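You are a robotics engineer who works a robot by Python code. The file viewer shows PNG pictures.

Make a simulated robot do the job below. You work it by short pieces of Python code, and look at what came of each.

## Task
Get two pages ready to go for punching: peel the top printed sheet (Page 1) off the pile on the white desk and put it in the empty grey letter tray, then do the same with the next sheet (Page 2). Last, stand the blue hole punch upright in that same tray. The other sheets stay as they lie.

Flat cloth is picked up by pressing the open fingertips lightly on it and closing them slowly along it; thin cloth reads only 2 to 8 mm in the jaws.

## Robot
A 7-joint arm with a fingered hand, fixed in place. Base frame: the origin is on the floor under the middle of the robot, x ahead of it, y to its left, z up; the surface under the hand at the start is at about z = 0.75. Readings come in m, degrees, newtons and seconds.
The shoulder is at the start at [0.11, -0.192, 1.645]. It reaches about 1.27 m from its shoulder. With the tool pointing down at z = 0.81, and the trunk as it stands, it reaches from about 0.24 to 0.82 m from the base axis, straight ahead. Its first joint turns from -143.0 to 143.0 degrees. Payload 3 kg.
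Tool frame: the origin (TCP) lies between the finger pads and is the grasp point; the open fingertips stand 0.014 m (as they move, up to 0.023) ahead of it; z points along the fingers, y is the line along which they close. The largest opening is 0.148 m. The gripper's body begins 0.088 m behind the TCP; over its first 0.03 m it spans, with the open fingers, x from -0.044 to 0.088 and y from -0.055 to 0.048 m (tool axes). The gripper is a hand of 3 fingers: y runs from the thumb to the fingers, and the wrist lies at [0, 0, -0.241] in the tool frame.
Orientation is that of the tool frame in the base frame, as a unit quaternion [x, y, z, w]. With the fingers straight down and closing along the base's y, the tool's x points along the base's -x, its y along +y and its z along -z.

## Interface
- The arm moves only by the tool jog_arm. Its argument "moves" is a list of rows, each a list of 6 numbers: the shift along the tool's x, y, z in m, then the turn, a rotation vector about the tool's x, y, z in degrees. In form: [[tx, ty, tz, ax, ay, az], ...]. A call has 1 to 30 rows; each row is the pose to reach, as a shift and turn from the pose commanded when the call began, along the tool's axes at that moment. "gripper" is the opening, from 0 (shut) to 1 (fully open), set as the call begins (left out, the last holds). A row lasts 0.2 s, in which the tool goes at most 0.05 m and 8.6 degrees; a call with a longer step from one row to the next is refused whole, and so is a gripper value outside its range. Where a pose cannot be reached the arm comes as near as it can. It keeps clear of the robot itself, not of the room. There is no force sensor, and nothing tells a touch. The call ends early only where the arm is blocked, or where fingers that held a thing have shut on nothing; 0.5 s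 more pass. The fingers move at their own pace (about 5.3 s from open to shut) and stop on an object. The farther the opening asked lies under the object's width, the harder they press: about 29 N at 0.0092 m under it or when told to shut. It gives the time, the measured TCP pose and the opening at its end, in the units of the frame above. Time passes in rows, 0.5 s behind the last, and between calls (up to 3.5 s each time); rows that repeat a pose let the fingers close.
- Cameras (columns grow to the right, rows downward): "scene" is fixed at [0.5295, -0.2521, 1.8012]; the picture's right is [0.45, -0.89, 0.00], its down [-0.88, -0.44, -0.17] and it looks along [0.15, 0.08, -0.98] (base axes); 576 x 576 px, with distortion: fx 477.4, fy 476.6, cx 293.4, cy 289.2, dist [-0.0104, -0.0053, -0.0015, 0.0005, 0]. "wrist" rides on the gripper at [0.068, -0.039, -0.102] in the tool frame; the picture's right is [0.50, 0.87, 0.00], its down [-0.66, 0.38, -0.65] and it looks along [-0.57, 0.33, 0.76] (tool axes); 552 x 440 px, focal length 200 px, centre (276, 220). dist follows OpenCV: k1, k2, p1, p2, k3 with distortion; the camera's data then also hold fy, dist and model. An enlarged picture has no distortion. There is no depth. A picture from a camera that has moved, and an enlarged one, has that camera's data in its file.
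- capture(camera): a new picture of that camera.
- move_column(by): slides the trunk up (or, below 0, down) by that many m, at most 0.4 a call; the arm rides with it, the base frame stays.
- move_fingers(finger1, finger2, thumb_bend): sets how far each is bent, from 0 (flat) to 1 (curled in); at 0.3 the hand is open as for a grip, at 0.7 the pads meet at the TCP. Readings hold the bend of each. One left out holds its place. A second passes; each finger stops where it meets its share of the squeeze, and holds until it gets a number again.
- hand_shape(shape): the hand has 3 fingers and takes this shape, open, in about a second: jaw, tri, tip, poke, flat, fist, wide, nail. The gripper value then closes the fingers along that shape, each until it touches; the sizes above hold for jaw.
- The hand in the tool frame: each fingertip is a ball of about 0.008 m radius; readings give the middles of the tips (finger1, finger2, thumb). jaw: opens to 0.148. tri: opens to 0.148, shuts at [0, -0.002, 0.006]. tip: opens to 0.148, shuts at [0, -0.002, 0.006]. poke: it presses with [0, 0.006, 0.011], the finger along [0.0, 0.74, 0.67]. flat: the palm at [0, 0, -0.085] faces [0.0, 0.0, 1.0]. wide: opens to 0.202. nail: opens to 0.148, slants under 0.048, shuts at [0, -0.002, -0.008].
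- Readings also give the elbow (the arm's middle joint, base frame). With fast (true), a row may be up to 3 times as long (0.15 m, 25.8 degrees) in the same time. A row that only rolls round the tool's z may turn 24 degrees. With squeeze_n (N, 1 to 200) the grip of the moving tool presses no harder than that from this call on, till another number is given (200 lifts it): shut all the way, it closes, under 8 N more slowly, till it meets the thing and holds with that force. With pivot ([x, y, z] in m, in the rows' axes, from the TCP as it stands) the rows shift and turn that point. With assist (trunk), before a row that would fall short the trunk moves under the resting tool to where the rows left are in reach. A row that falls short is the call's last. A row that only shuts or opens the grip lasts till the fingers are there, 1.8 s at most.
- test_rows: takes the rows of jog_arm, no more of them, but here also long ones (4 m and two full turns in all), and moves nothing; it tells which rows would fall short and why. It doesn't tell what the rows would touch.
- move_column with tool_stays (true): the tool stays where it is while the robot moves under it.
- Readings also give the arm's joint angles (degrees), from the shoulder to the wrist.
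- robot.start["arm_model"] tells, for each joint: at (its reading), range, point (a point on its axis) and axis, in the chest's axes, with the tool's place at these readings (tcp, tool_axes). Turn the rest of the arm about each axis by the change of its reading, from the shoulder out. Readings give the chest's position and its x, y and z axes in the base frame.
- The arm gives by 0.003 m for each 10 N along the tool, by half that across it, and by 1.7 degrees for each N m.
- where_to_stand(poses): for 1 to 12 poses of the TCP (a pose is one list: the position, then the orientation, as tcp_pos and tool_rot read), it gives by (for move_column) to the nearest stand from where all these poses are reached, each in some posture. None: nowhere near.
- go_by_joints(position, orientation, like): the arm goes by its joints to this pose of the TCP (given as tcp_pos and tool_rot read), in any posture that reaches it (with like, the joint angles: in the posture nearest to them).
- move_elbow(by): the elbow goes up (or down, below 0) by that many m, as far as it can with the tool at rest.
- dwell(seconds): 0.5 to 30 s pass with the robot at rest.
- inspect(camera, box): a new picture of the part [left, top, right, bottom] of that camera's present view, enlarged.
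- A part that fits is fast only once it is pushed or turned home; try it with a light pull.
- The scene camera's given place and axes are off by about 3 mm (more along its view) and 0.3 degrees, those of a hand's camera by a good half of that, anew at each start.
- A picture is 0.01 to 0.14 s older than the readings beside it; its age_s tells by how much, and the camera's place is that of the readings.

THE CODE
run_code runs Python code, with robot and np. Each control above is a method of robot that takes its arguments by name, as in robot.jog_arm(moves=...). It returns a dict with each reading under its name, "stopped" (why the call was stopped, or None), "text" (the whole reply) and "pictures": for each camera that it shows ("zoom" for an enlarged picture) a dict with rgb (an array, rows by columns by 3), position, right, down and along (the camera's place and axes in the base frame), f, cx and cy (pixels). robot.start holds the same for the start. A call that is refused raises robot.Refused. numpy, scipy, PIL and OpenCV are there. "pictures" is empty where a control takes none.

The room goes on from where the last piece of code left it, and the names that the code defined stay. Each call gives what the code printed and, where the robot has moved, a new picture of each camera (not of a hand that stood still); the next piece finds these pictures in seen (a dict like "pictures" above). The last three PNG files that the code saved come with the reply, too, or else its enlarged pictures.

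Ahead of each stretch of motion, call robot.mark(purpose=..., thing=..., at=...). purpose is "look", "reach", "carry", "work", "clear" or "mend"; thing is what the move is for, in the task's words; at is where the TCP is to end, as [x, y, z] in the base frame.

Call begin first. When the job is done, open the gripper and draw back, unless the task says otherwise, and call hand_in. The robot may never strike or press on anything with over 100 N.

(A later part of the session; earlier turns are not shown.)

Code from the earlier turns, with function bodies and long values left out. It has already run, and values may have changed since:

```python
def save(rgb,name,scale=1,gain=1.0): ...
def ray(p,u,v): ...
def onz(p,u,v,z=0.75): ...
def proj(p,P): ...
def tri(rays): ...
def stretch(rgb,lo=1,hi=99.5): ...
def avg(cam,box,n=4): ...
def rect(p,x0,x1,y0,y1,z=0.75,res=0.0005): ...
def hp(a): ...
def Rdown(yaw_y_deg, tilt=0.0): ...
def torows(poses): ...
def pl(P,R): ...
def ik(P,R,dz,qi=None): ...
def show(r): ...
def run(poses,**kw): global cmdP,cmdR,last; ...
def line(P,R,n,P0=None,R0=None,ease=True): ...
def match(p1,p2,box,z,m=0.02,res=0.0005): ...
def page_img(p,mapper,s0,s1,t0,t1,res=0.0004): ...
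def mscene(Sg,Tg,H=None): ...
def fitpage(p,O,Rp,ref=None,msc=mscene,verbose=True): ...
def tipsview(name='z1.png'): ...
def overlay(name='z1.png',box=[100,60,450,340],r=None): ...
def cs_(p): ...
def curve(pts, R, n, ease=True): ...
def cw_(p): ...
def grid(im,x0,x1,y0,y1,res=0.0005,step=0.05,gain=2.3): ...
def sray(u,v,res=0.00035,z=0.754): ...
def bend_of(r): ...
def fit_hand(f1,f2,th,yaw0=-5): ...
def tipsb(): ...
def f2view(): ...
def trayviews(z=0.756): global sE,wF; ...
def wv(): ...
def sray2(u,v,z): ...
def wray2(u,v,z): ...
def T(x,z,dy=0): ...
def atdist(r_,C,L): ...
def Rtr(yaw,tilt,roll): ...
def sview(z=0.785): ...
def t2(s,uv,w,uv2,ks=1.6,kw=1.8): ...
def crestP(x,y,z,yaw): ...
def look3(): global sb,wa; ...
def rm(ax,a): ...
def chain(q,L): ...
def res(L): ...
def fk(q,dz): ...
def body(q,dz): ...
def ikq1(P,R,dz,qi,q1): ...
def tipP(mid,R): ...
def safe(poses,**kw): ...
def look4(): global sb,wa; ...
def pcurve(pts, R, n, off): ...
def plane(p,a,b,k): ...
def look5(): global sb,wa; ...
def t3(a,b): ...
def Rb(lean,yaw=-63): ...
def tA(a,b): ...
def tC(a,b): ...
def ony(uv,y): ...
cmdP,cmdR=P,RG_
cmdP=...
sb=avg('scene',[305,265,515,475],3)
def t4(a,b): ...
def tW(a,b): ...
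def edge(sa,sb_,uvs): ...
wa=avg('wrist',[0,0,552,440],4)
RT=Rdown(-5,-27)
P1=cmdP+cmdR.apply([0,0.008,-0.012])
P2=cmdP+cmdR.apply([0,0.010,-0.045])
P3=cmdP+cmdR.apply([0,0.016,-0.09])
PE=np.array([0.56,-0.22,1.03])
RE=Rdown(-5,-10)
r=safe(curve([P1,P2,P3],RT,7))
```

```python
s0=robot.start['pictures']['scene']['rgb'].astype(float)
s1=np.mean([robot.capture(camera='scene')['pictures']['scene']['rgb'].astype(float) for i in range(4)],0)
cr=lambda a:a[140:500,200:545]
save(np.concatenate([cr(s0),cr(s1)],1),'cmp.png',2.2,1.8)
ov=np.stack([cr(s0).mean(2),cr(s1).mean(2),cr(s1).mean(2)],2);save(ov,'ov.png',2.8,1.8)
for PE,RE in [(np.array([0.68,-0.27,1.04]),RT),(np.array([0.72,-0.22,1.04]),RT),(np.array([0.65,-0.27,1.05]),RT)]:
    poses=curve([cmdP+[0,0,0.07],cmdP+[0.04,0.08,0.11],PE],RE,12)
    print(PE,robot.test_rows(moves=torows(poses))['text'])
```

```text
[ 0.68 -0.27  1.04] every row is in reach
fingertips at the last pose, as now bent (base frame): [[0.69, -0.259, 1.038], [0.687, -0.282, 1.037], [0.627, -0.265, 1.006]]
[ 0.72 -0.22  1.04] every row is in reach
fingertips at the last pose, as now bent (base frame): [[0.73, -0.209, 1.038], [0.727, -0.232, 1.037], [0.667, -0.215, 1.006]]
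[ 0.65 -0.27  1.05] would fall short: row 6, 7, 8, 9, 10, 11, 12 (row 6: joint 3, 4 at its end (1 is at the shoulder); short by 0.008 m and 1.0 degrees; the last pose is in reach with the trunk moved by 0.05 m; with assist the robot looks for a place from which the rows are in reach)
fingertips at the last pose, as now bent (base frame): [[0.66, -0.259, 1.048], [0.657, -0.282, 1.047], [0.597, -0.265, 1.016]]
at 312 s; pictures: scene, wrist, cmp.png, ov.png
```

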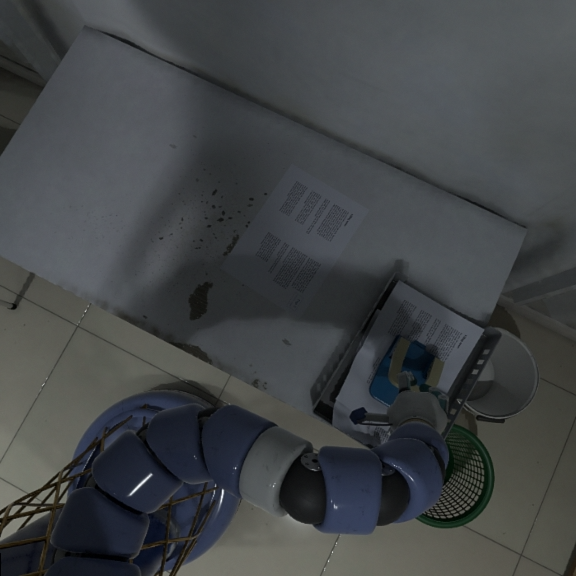

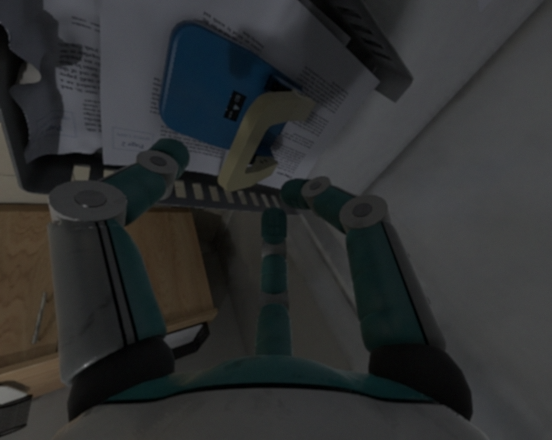

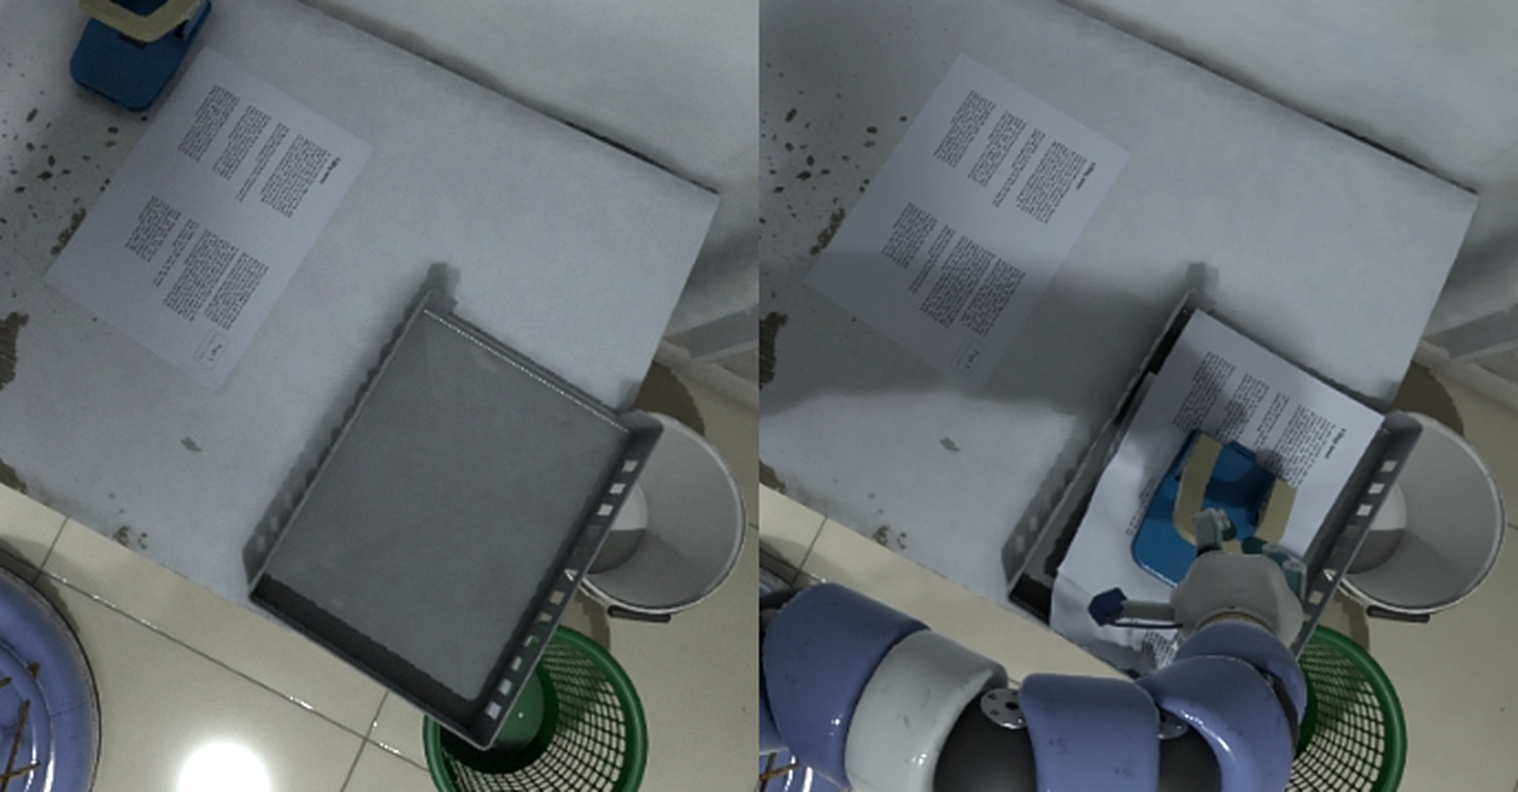

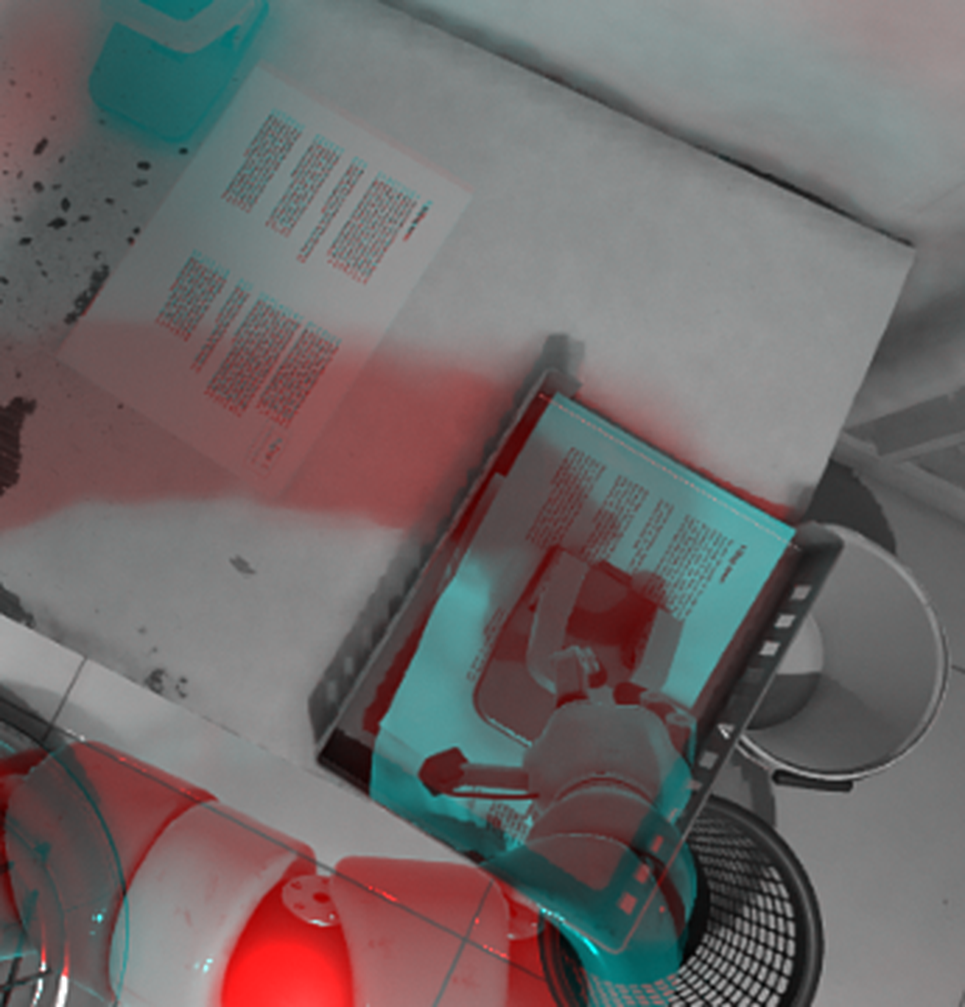

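```python
PE=np.array([0.70,-0.23,1.04])
robot.mark(purpose='clear',thing='blue hole punch',at=PE.tolist())
r=safe(curve([cmdP+[0.005,0,0.06],cmdP+[0.05,0.08,0.10],PE],RT,12),gripper=1.0)
look5()
```

```text
t 314.8 tcp [0.6988, -0.2295, 1.0395] err mm [-1.2  0.5 -0.5] rot err [ 0.09 -0.07  0.06] grip 0.2009 bend [0.05, 0.05, 0.0] stopped None
   tips [[0.0943, 0.0548, -0.0109], [-0.0946, 0.0547, -0.0119], [0.0, -0.1085, -0.0131]] q [1.9, 7.0, -30.6, 34.8, -66.9, -35.4, -41.6] trunk [-0.705, 0.185]
at 315 s; pictures: scene, wrist, z3.png, b.png, a.png
```

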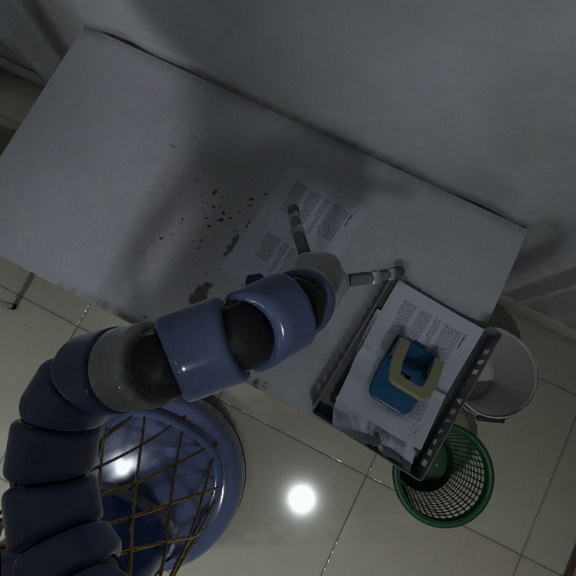

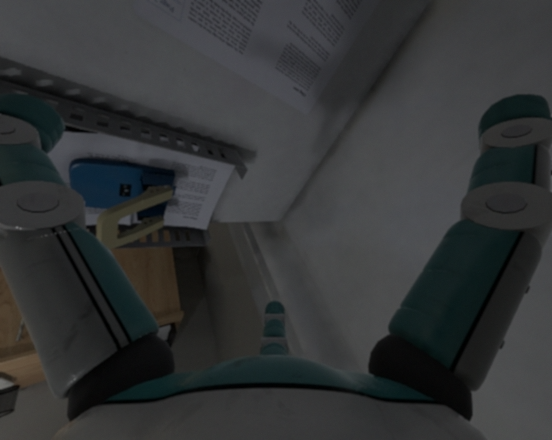

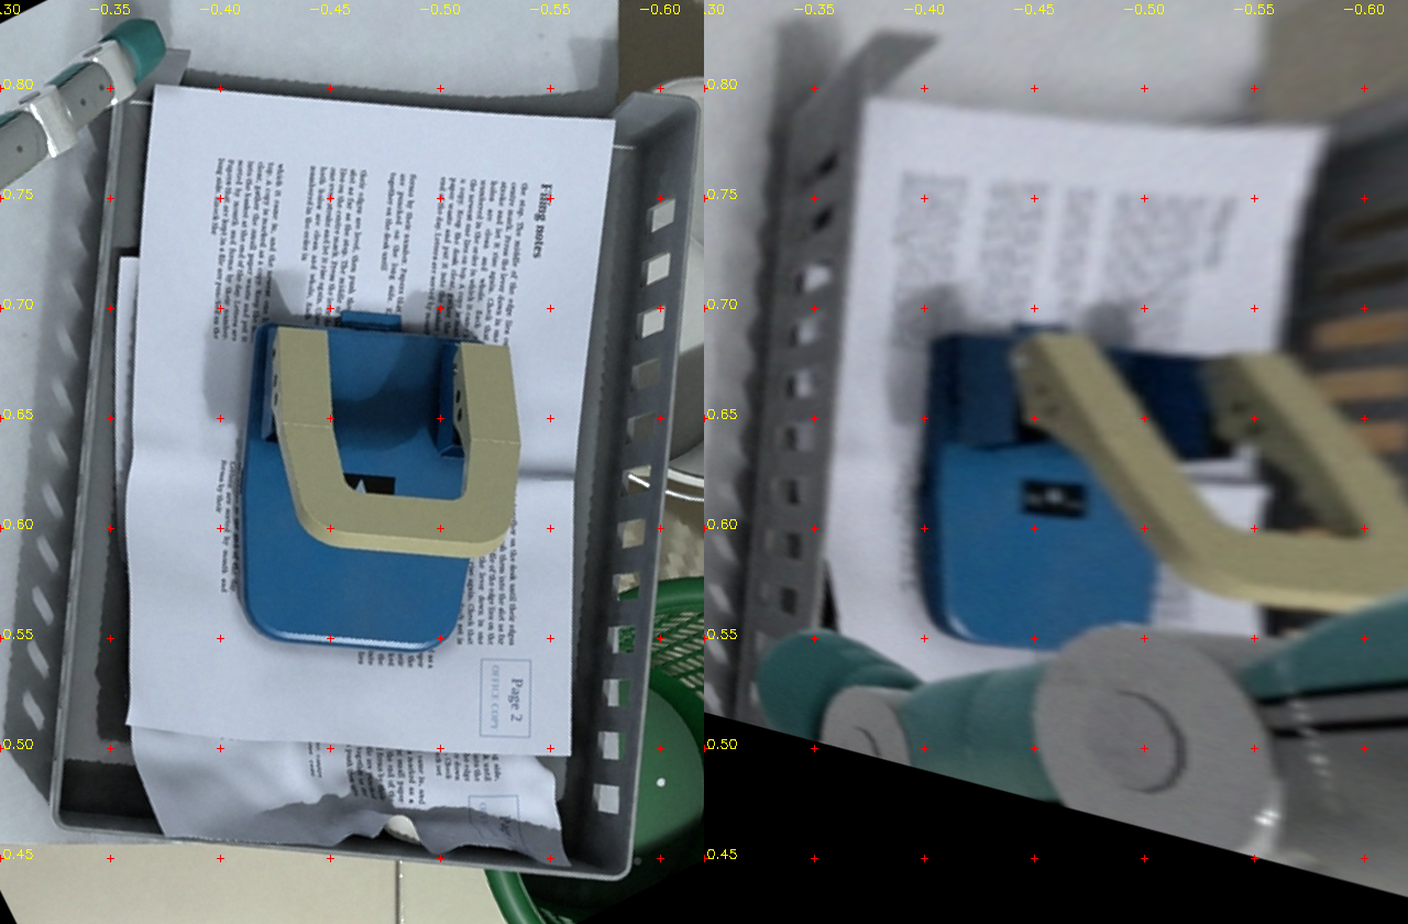

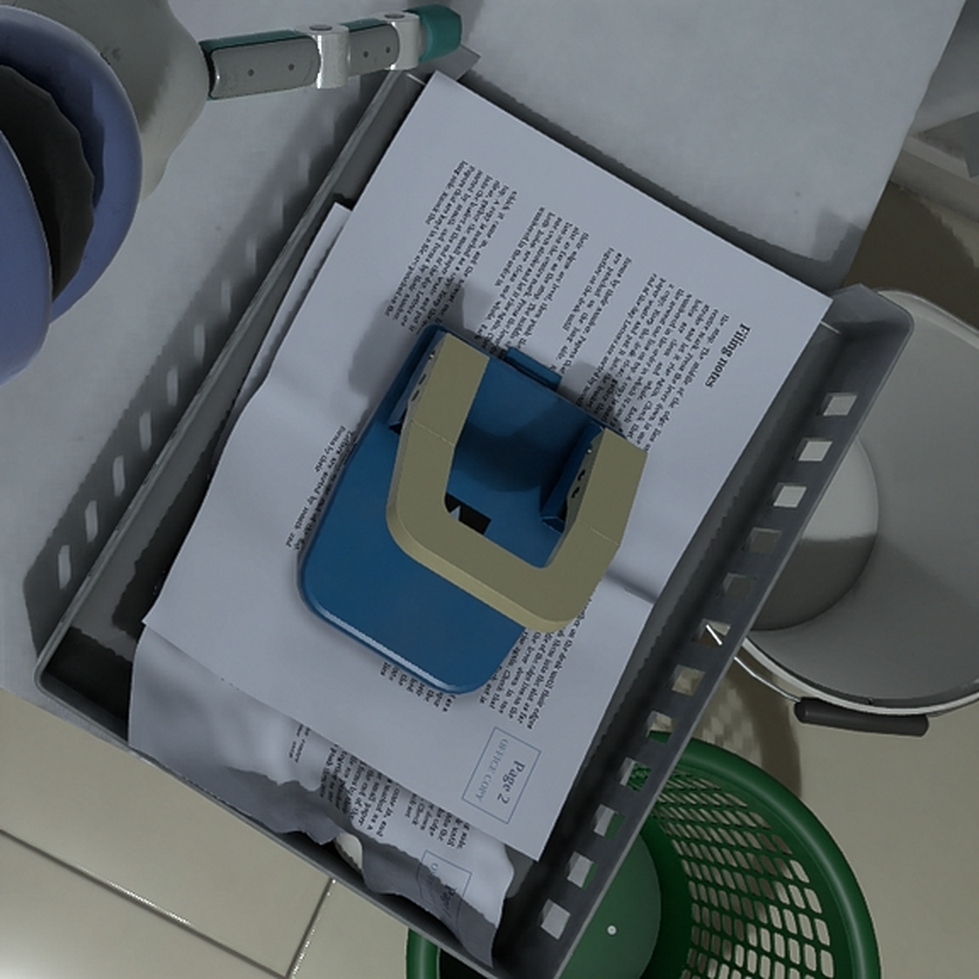

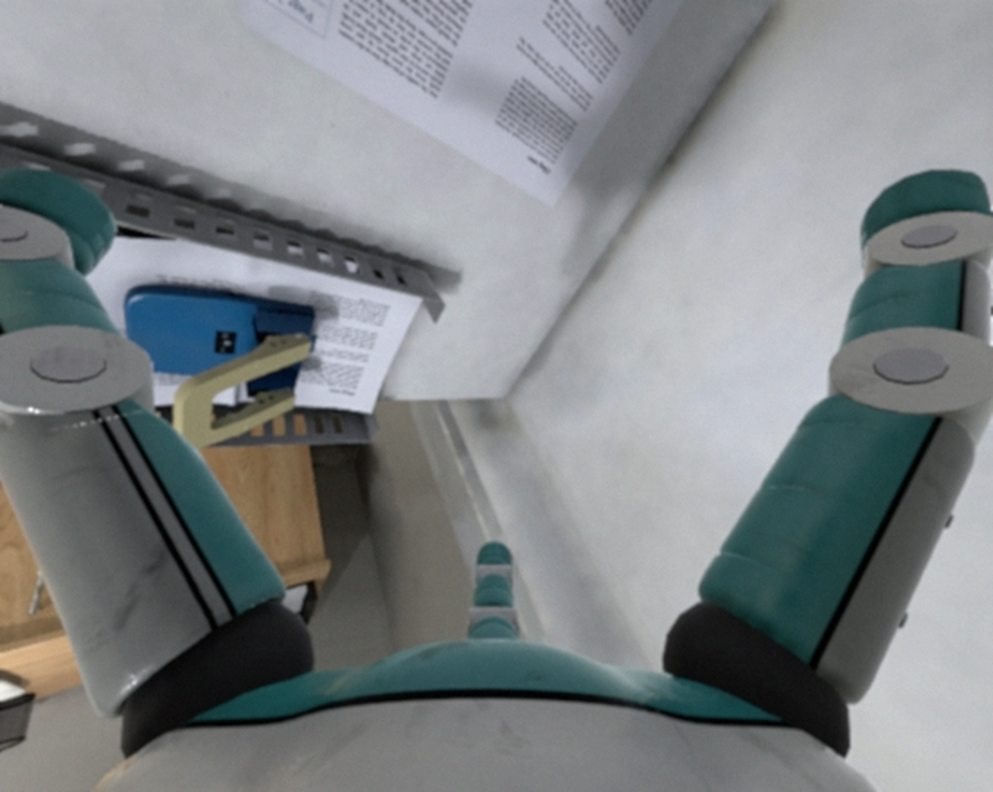

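```python
z1=avg('scene',[345,410,425,490],4);save(z1['rgb'],'z1.png',1.6,2.0)
z2=avg('scene',[355,322,455,422],4);save(z2['rgb'],'z2.png',1.6,1.8)
w2=avg('wrist',[50,130,250,290],4);save(w2['rgb'],'w2.png',1.8,2.5)
print(w2['rgb'].shape)
```

```text
(440, 552, 3)
at 315 s; pictures: z1.png, z2.png, w2.png
```

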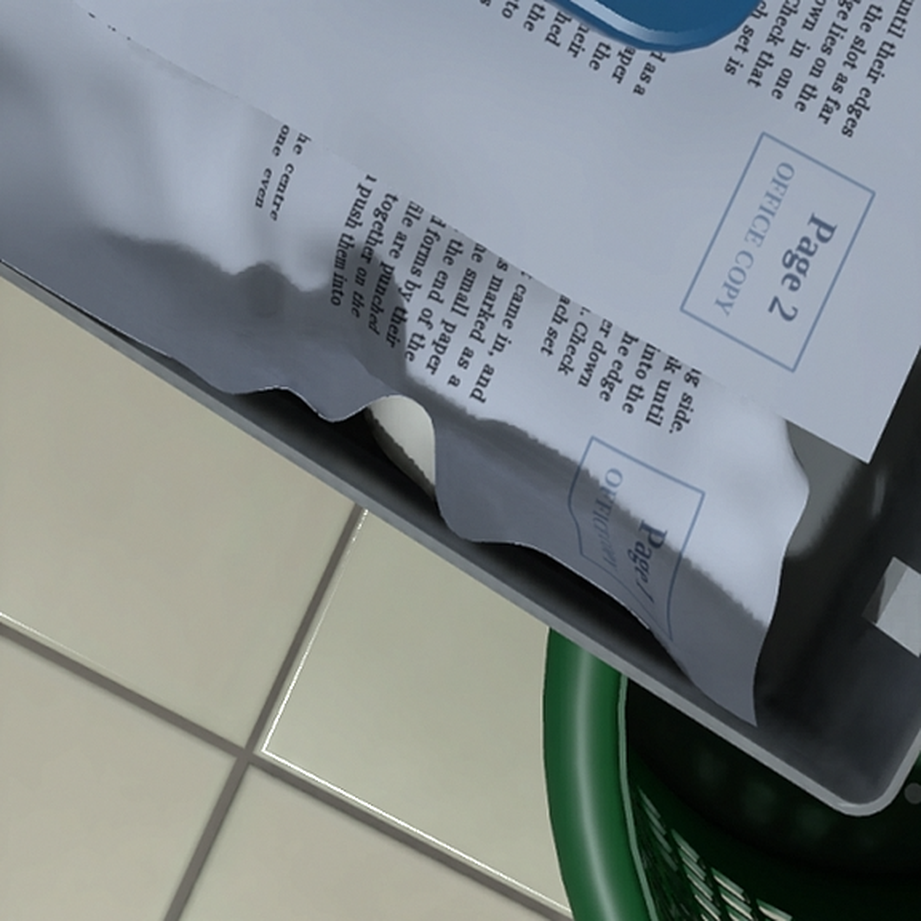

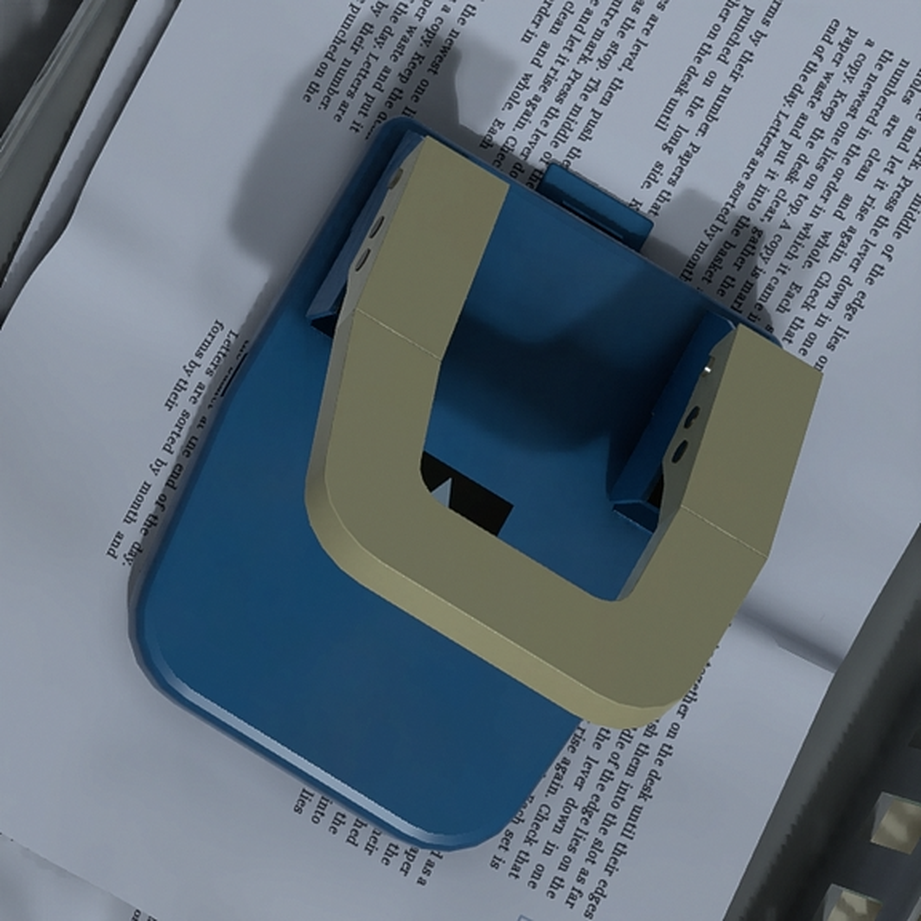

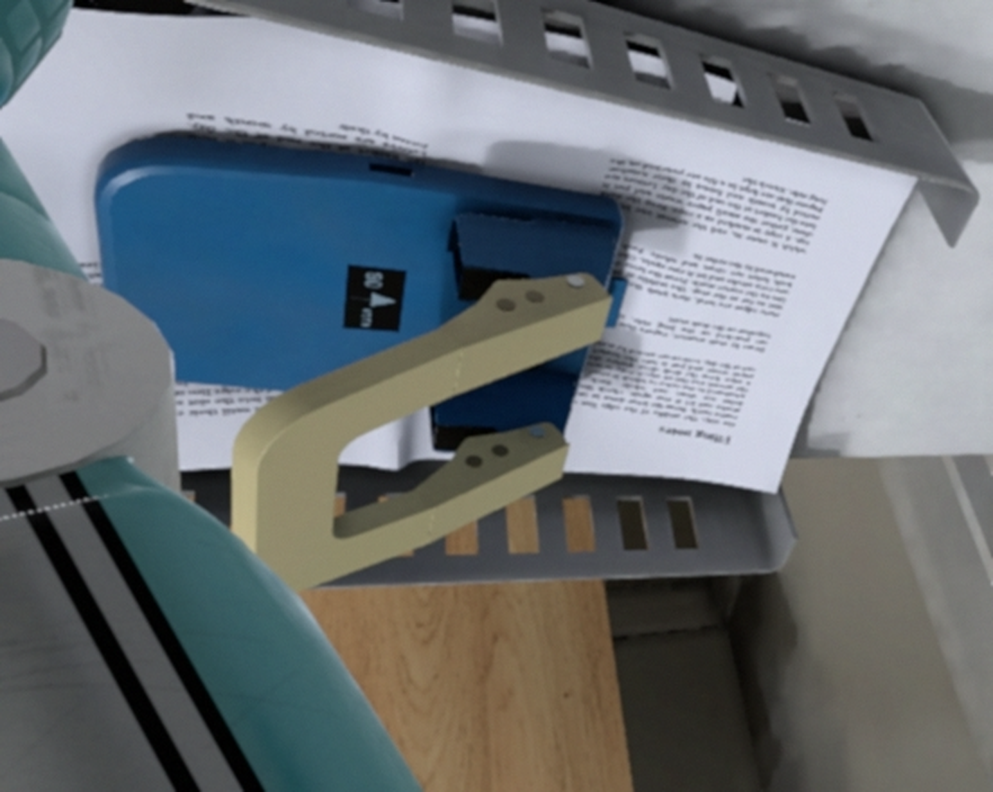

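```python
pr={'lever far L outer':((427,136),(596,276)),'lever far R outer':((823,376),(563,473)),'seam L outer':((355,310),(461,350)),'seam R outer':((768,557),(428,535)),'label FR':((513,505),(399,332)),'guide L':((552,162),(629,280)),'guide R':((655,219),(617,327)),'pin L':((395,180),(576,281)),'pin R':((708,368),(538,432))}
for k,(a,b) in pr.items(): print(k,t2(z2,a,w2,b))
print('P2 FR',t2(sb,(832,297),w2,(777,492),1.7,1.8))
```

```text
lever far L outer (array([ 0.684, -0.423,  0.797]), array([0.004, 0.004]))
lever far R outer (array([ 0.676, -0.523,  0.807]), array([0.0008, 0.0008]))
seam L outer (array([ 0.638, -0.417,  0.844]), array([0.001, 0.001]))
seam R outer (array([ 0.63 , -0.519,  0.839]), array([0.0016, 0.0016]))
label FR (array([ 0.622, -0.48 ,  0.77 ]), array([0.0015, 0.0015]))
guide L (array([ 0.701, -0.459,  0.755]), array([0.0014, 0.0014]))
guide R (array([ 0.7  , -0.487,  0.755]), array([0.0016, 0.0016]))
pin L (array([ 0.673, -0.42 ,  0.804]), array([0.001, 0.001]))
pin R (array([ 0.666, -0.5  ,  0.805]), array([0.0011, 0.0011]))
P2 FR (array([ 0.784, -0.578,  0.779]), array([0.0019, 0.0019]))
at 315 s; pictures: none, as the robot has not moved
```

Request:
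hand_in()

```text
Handed in.
```

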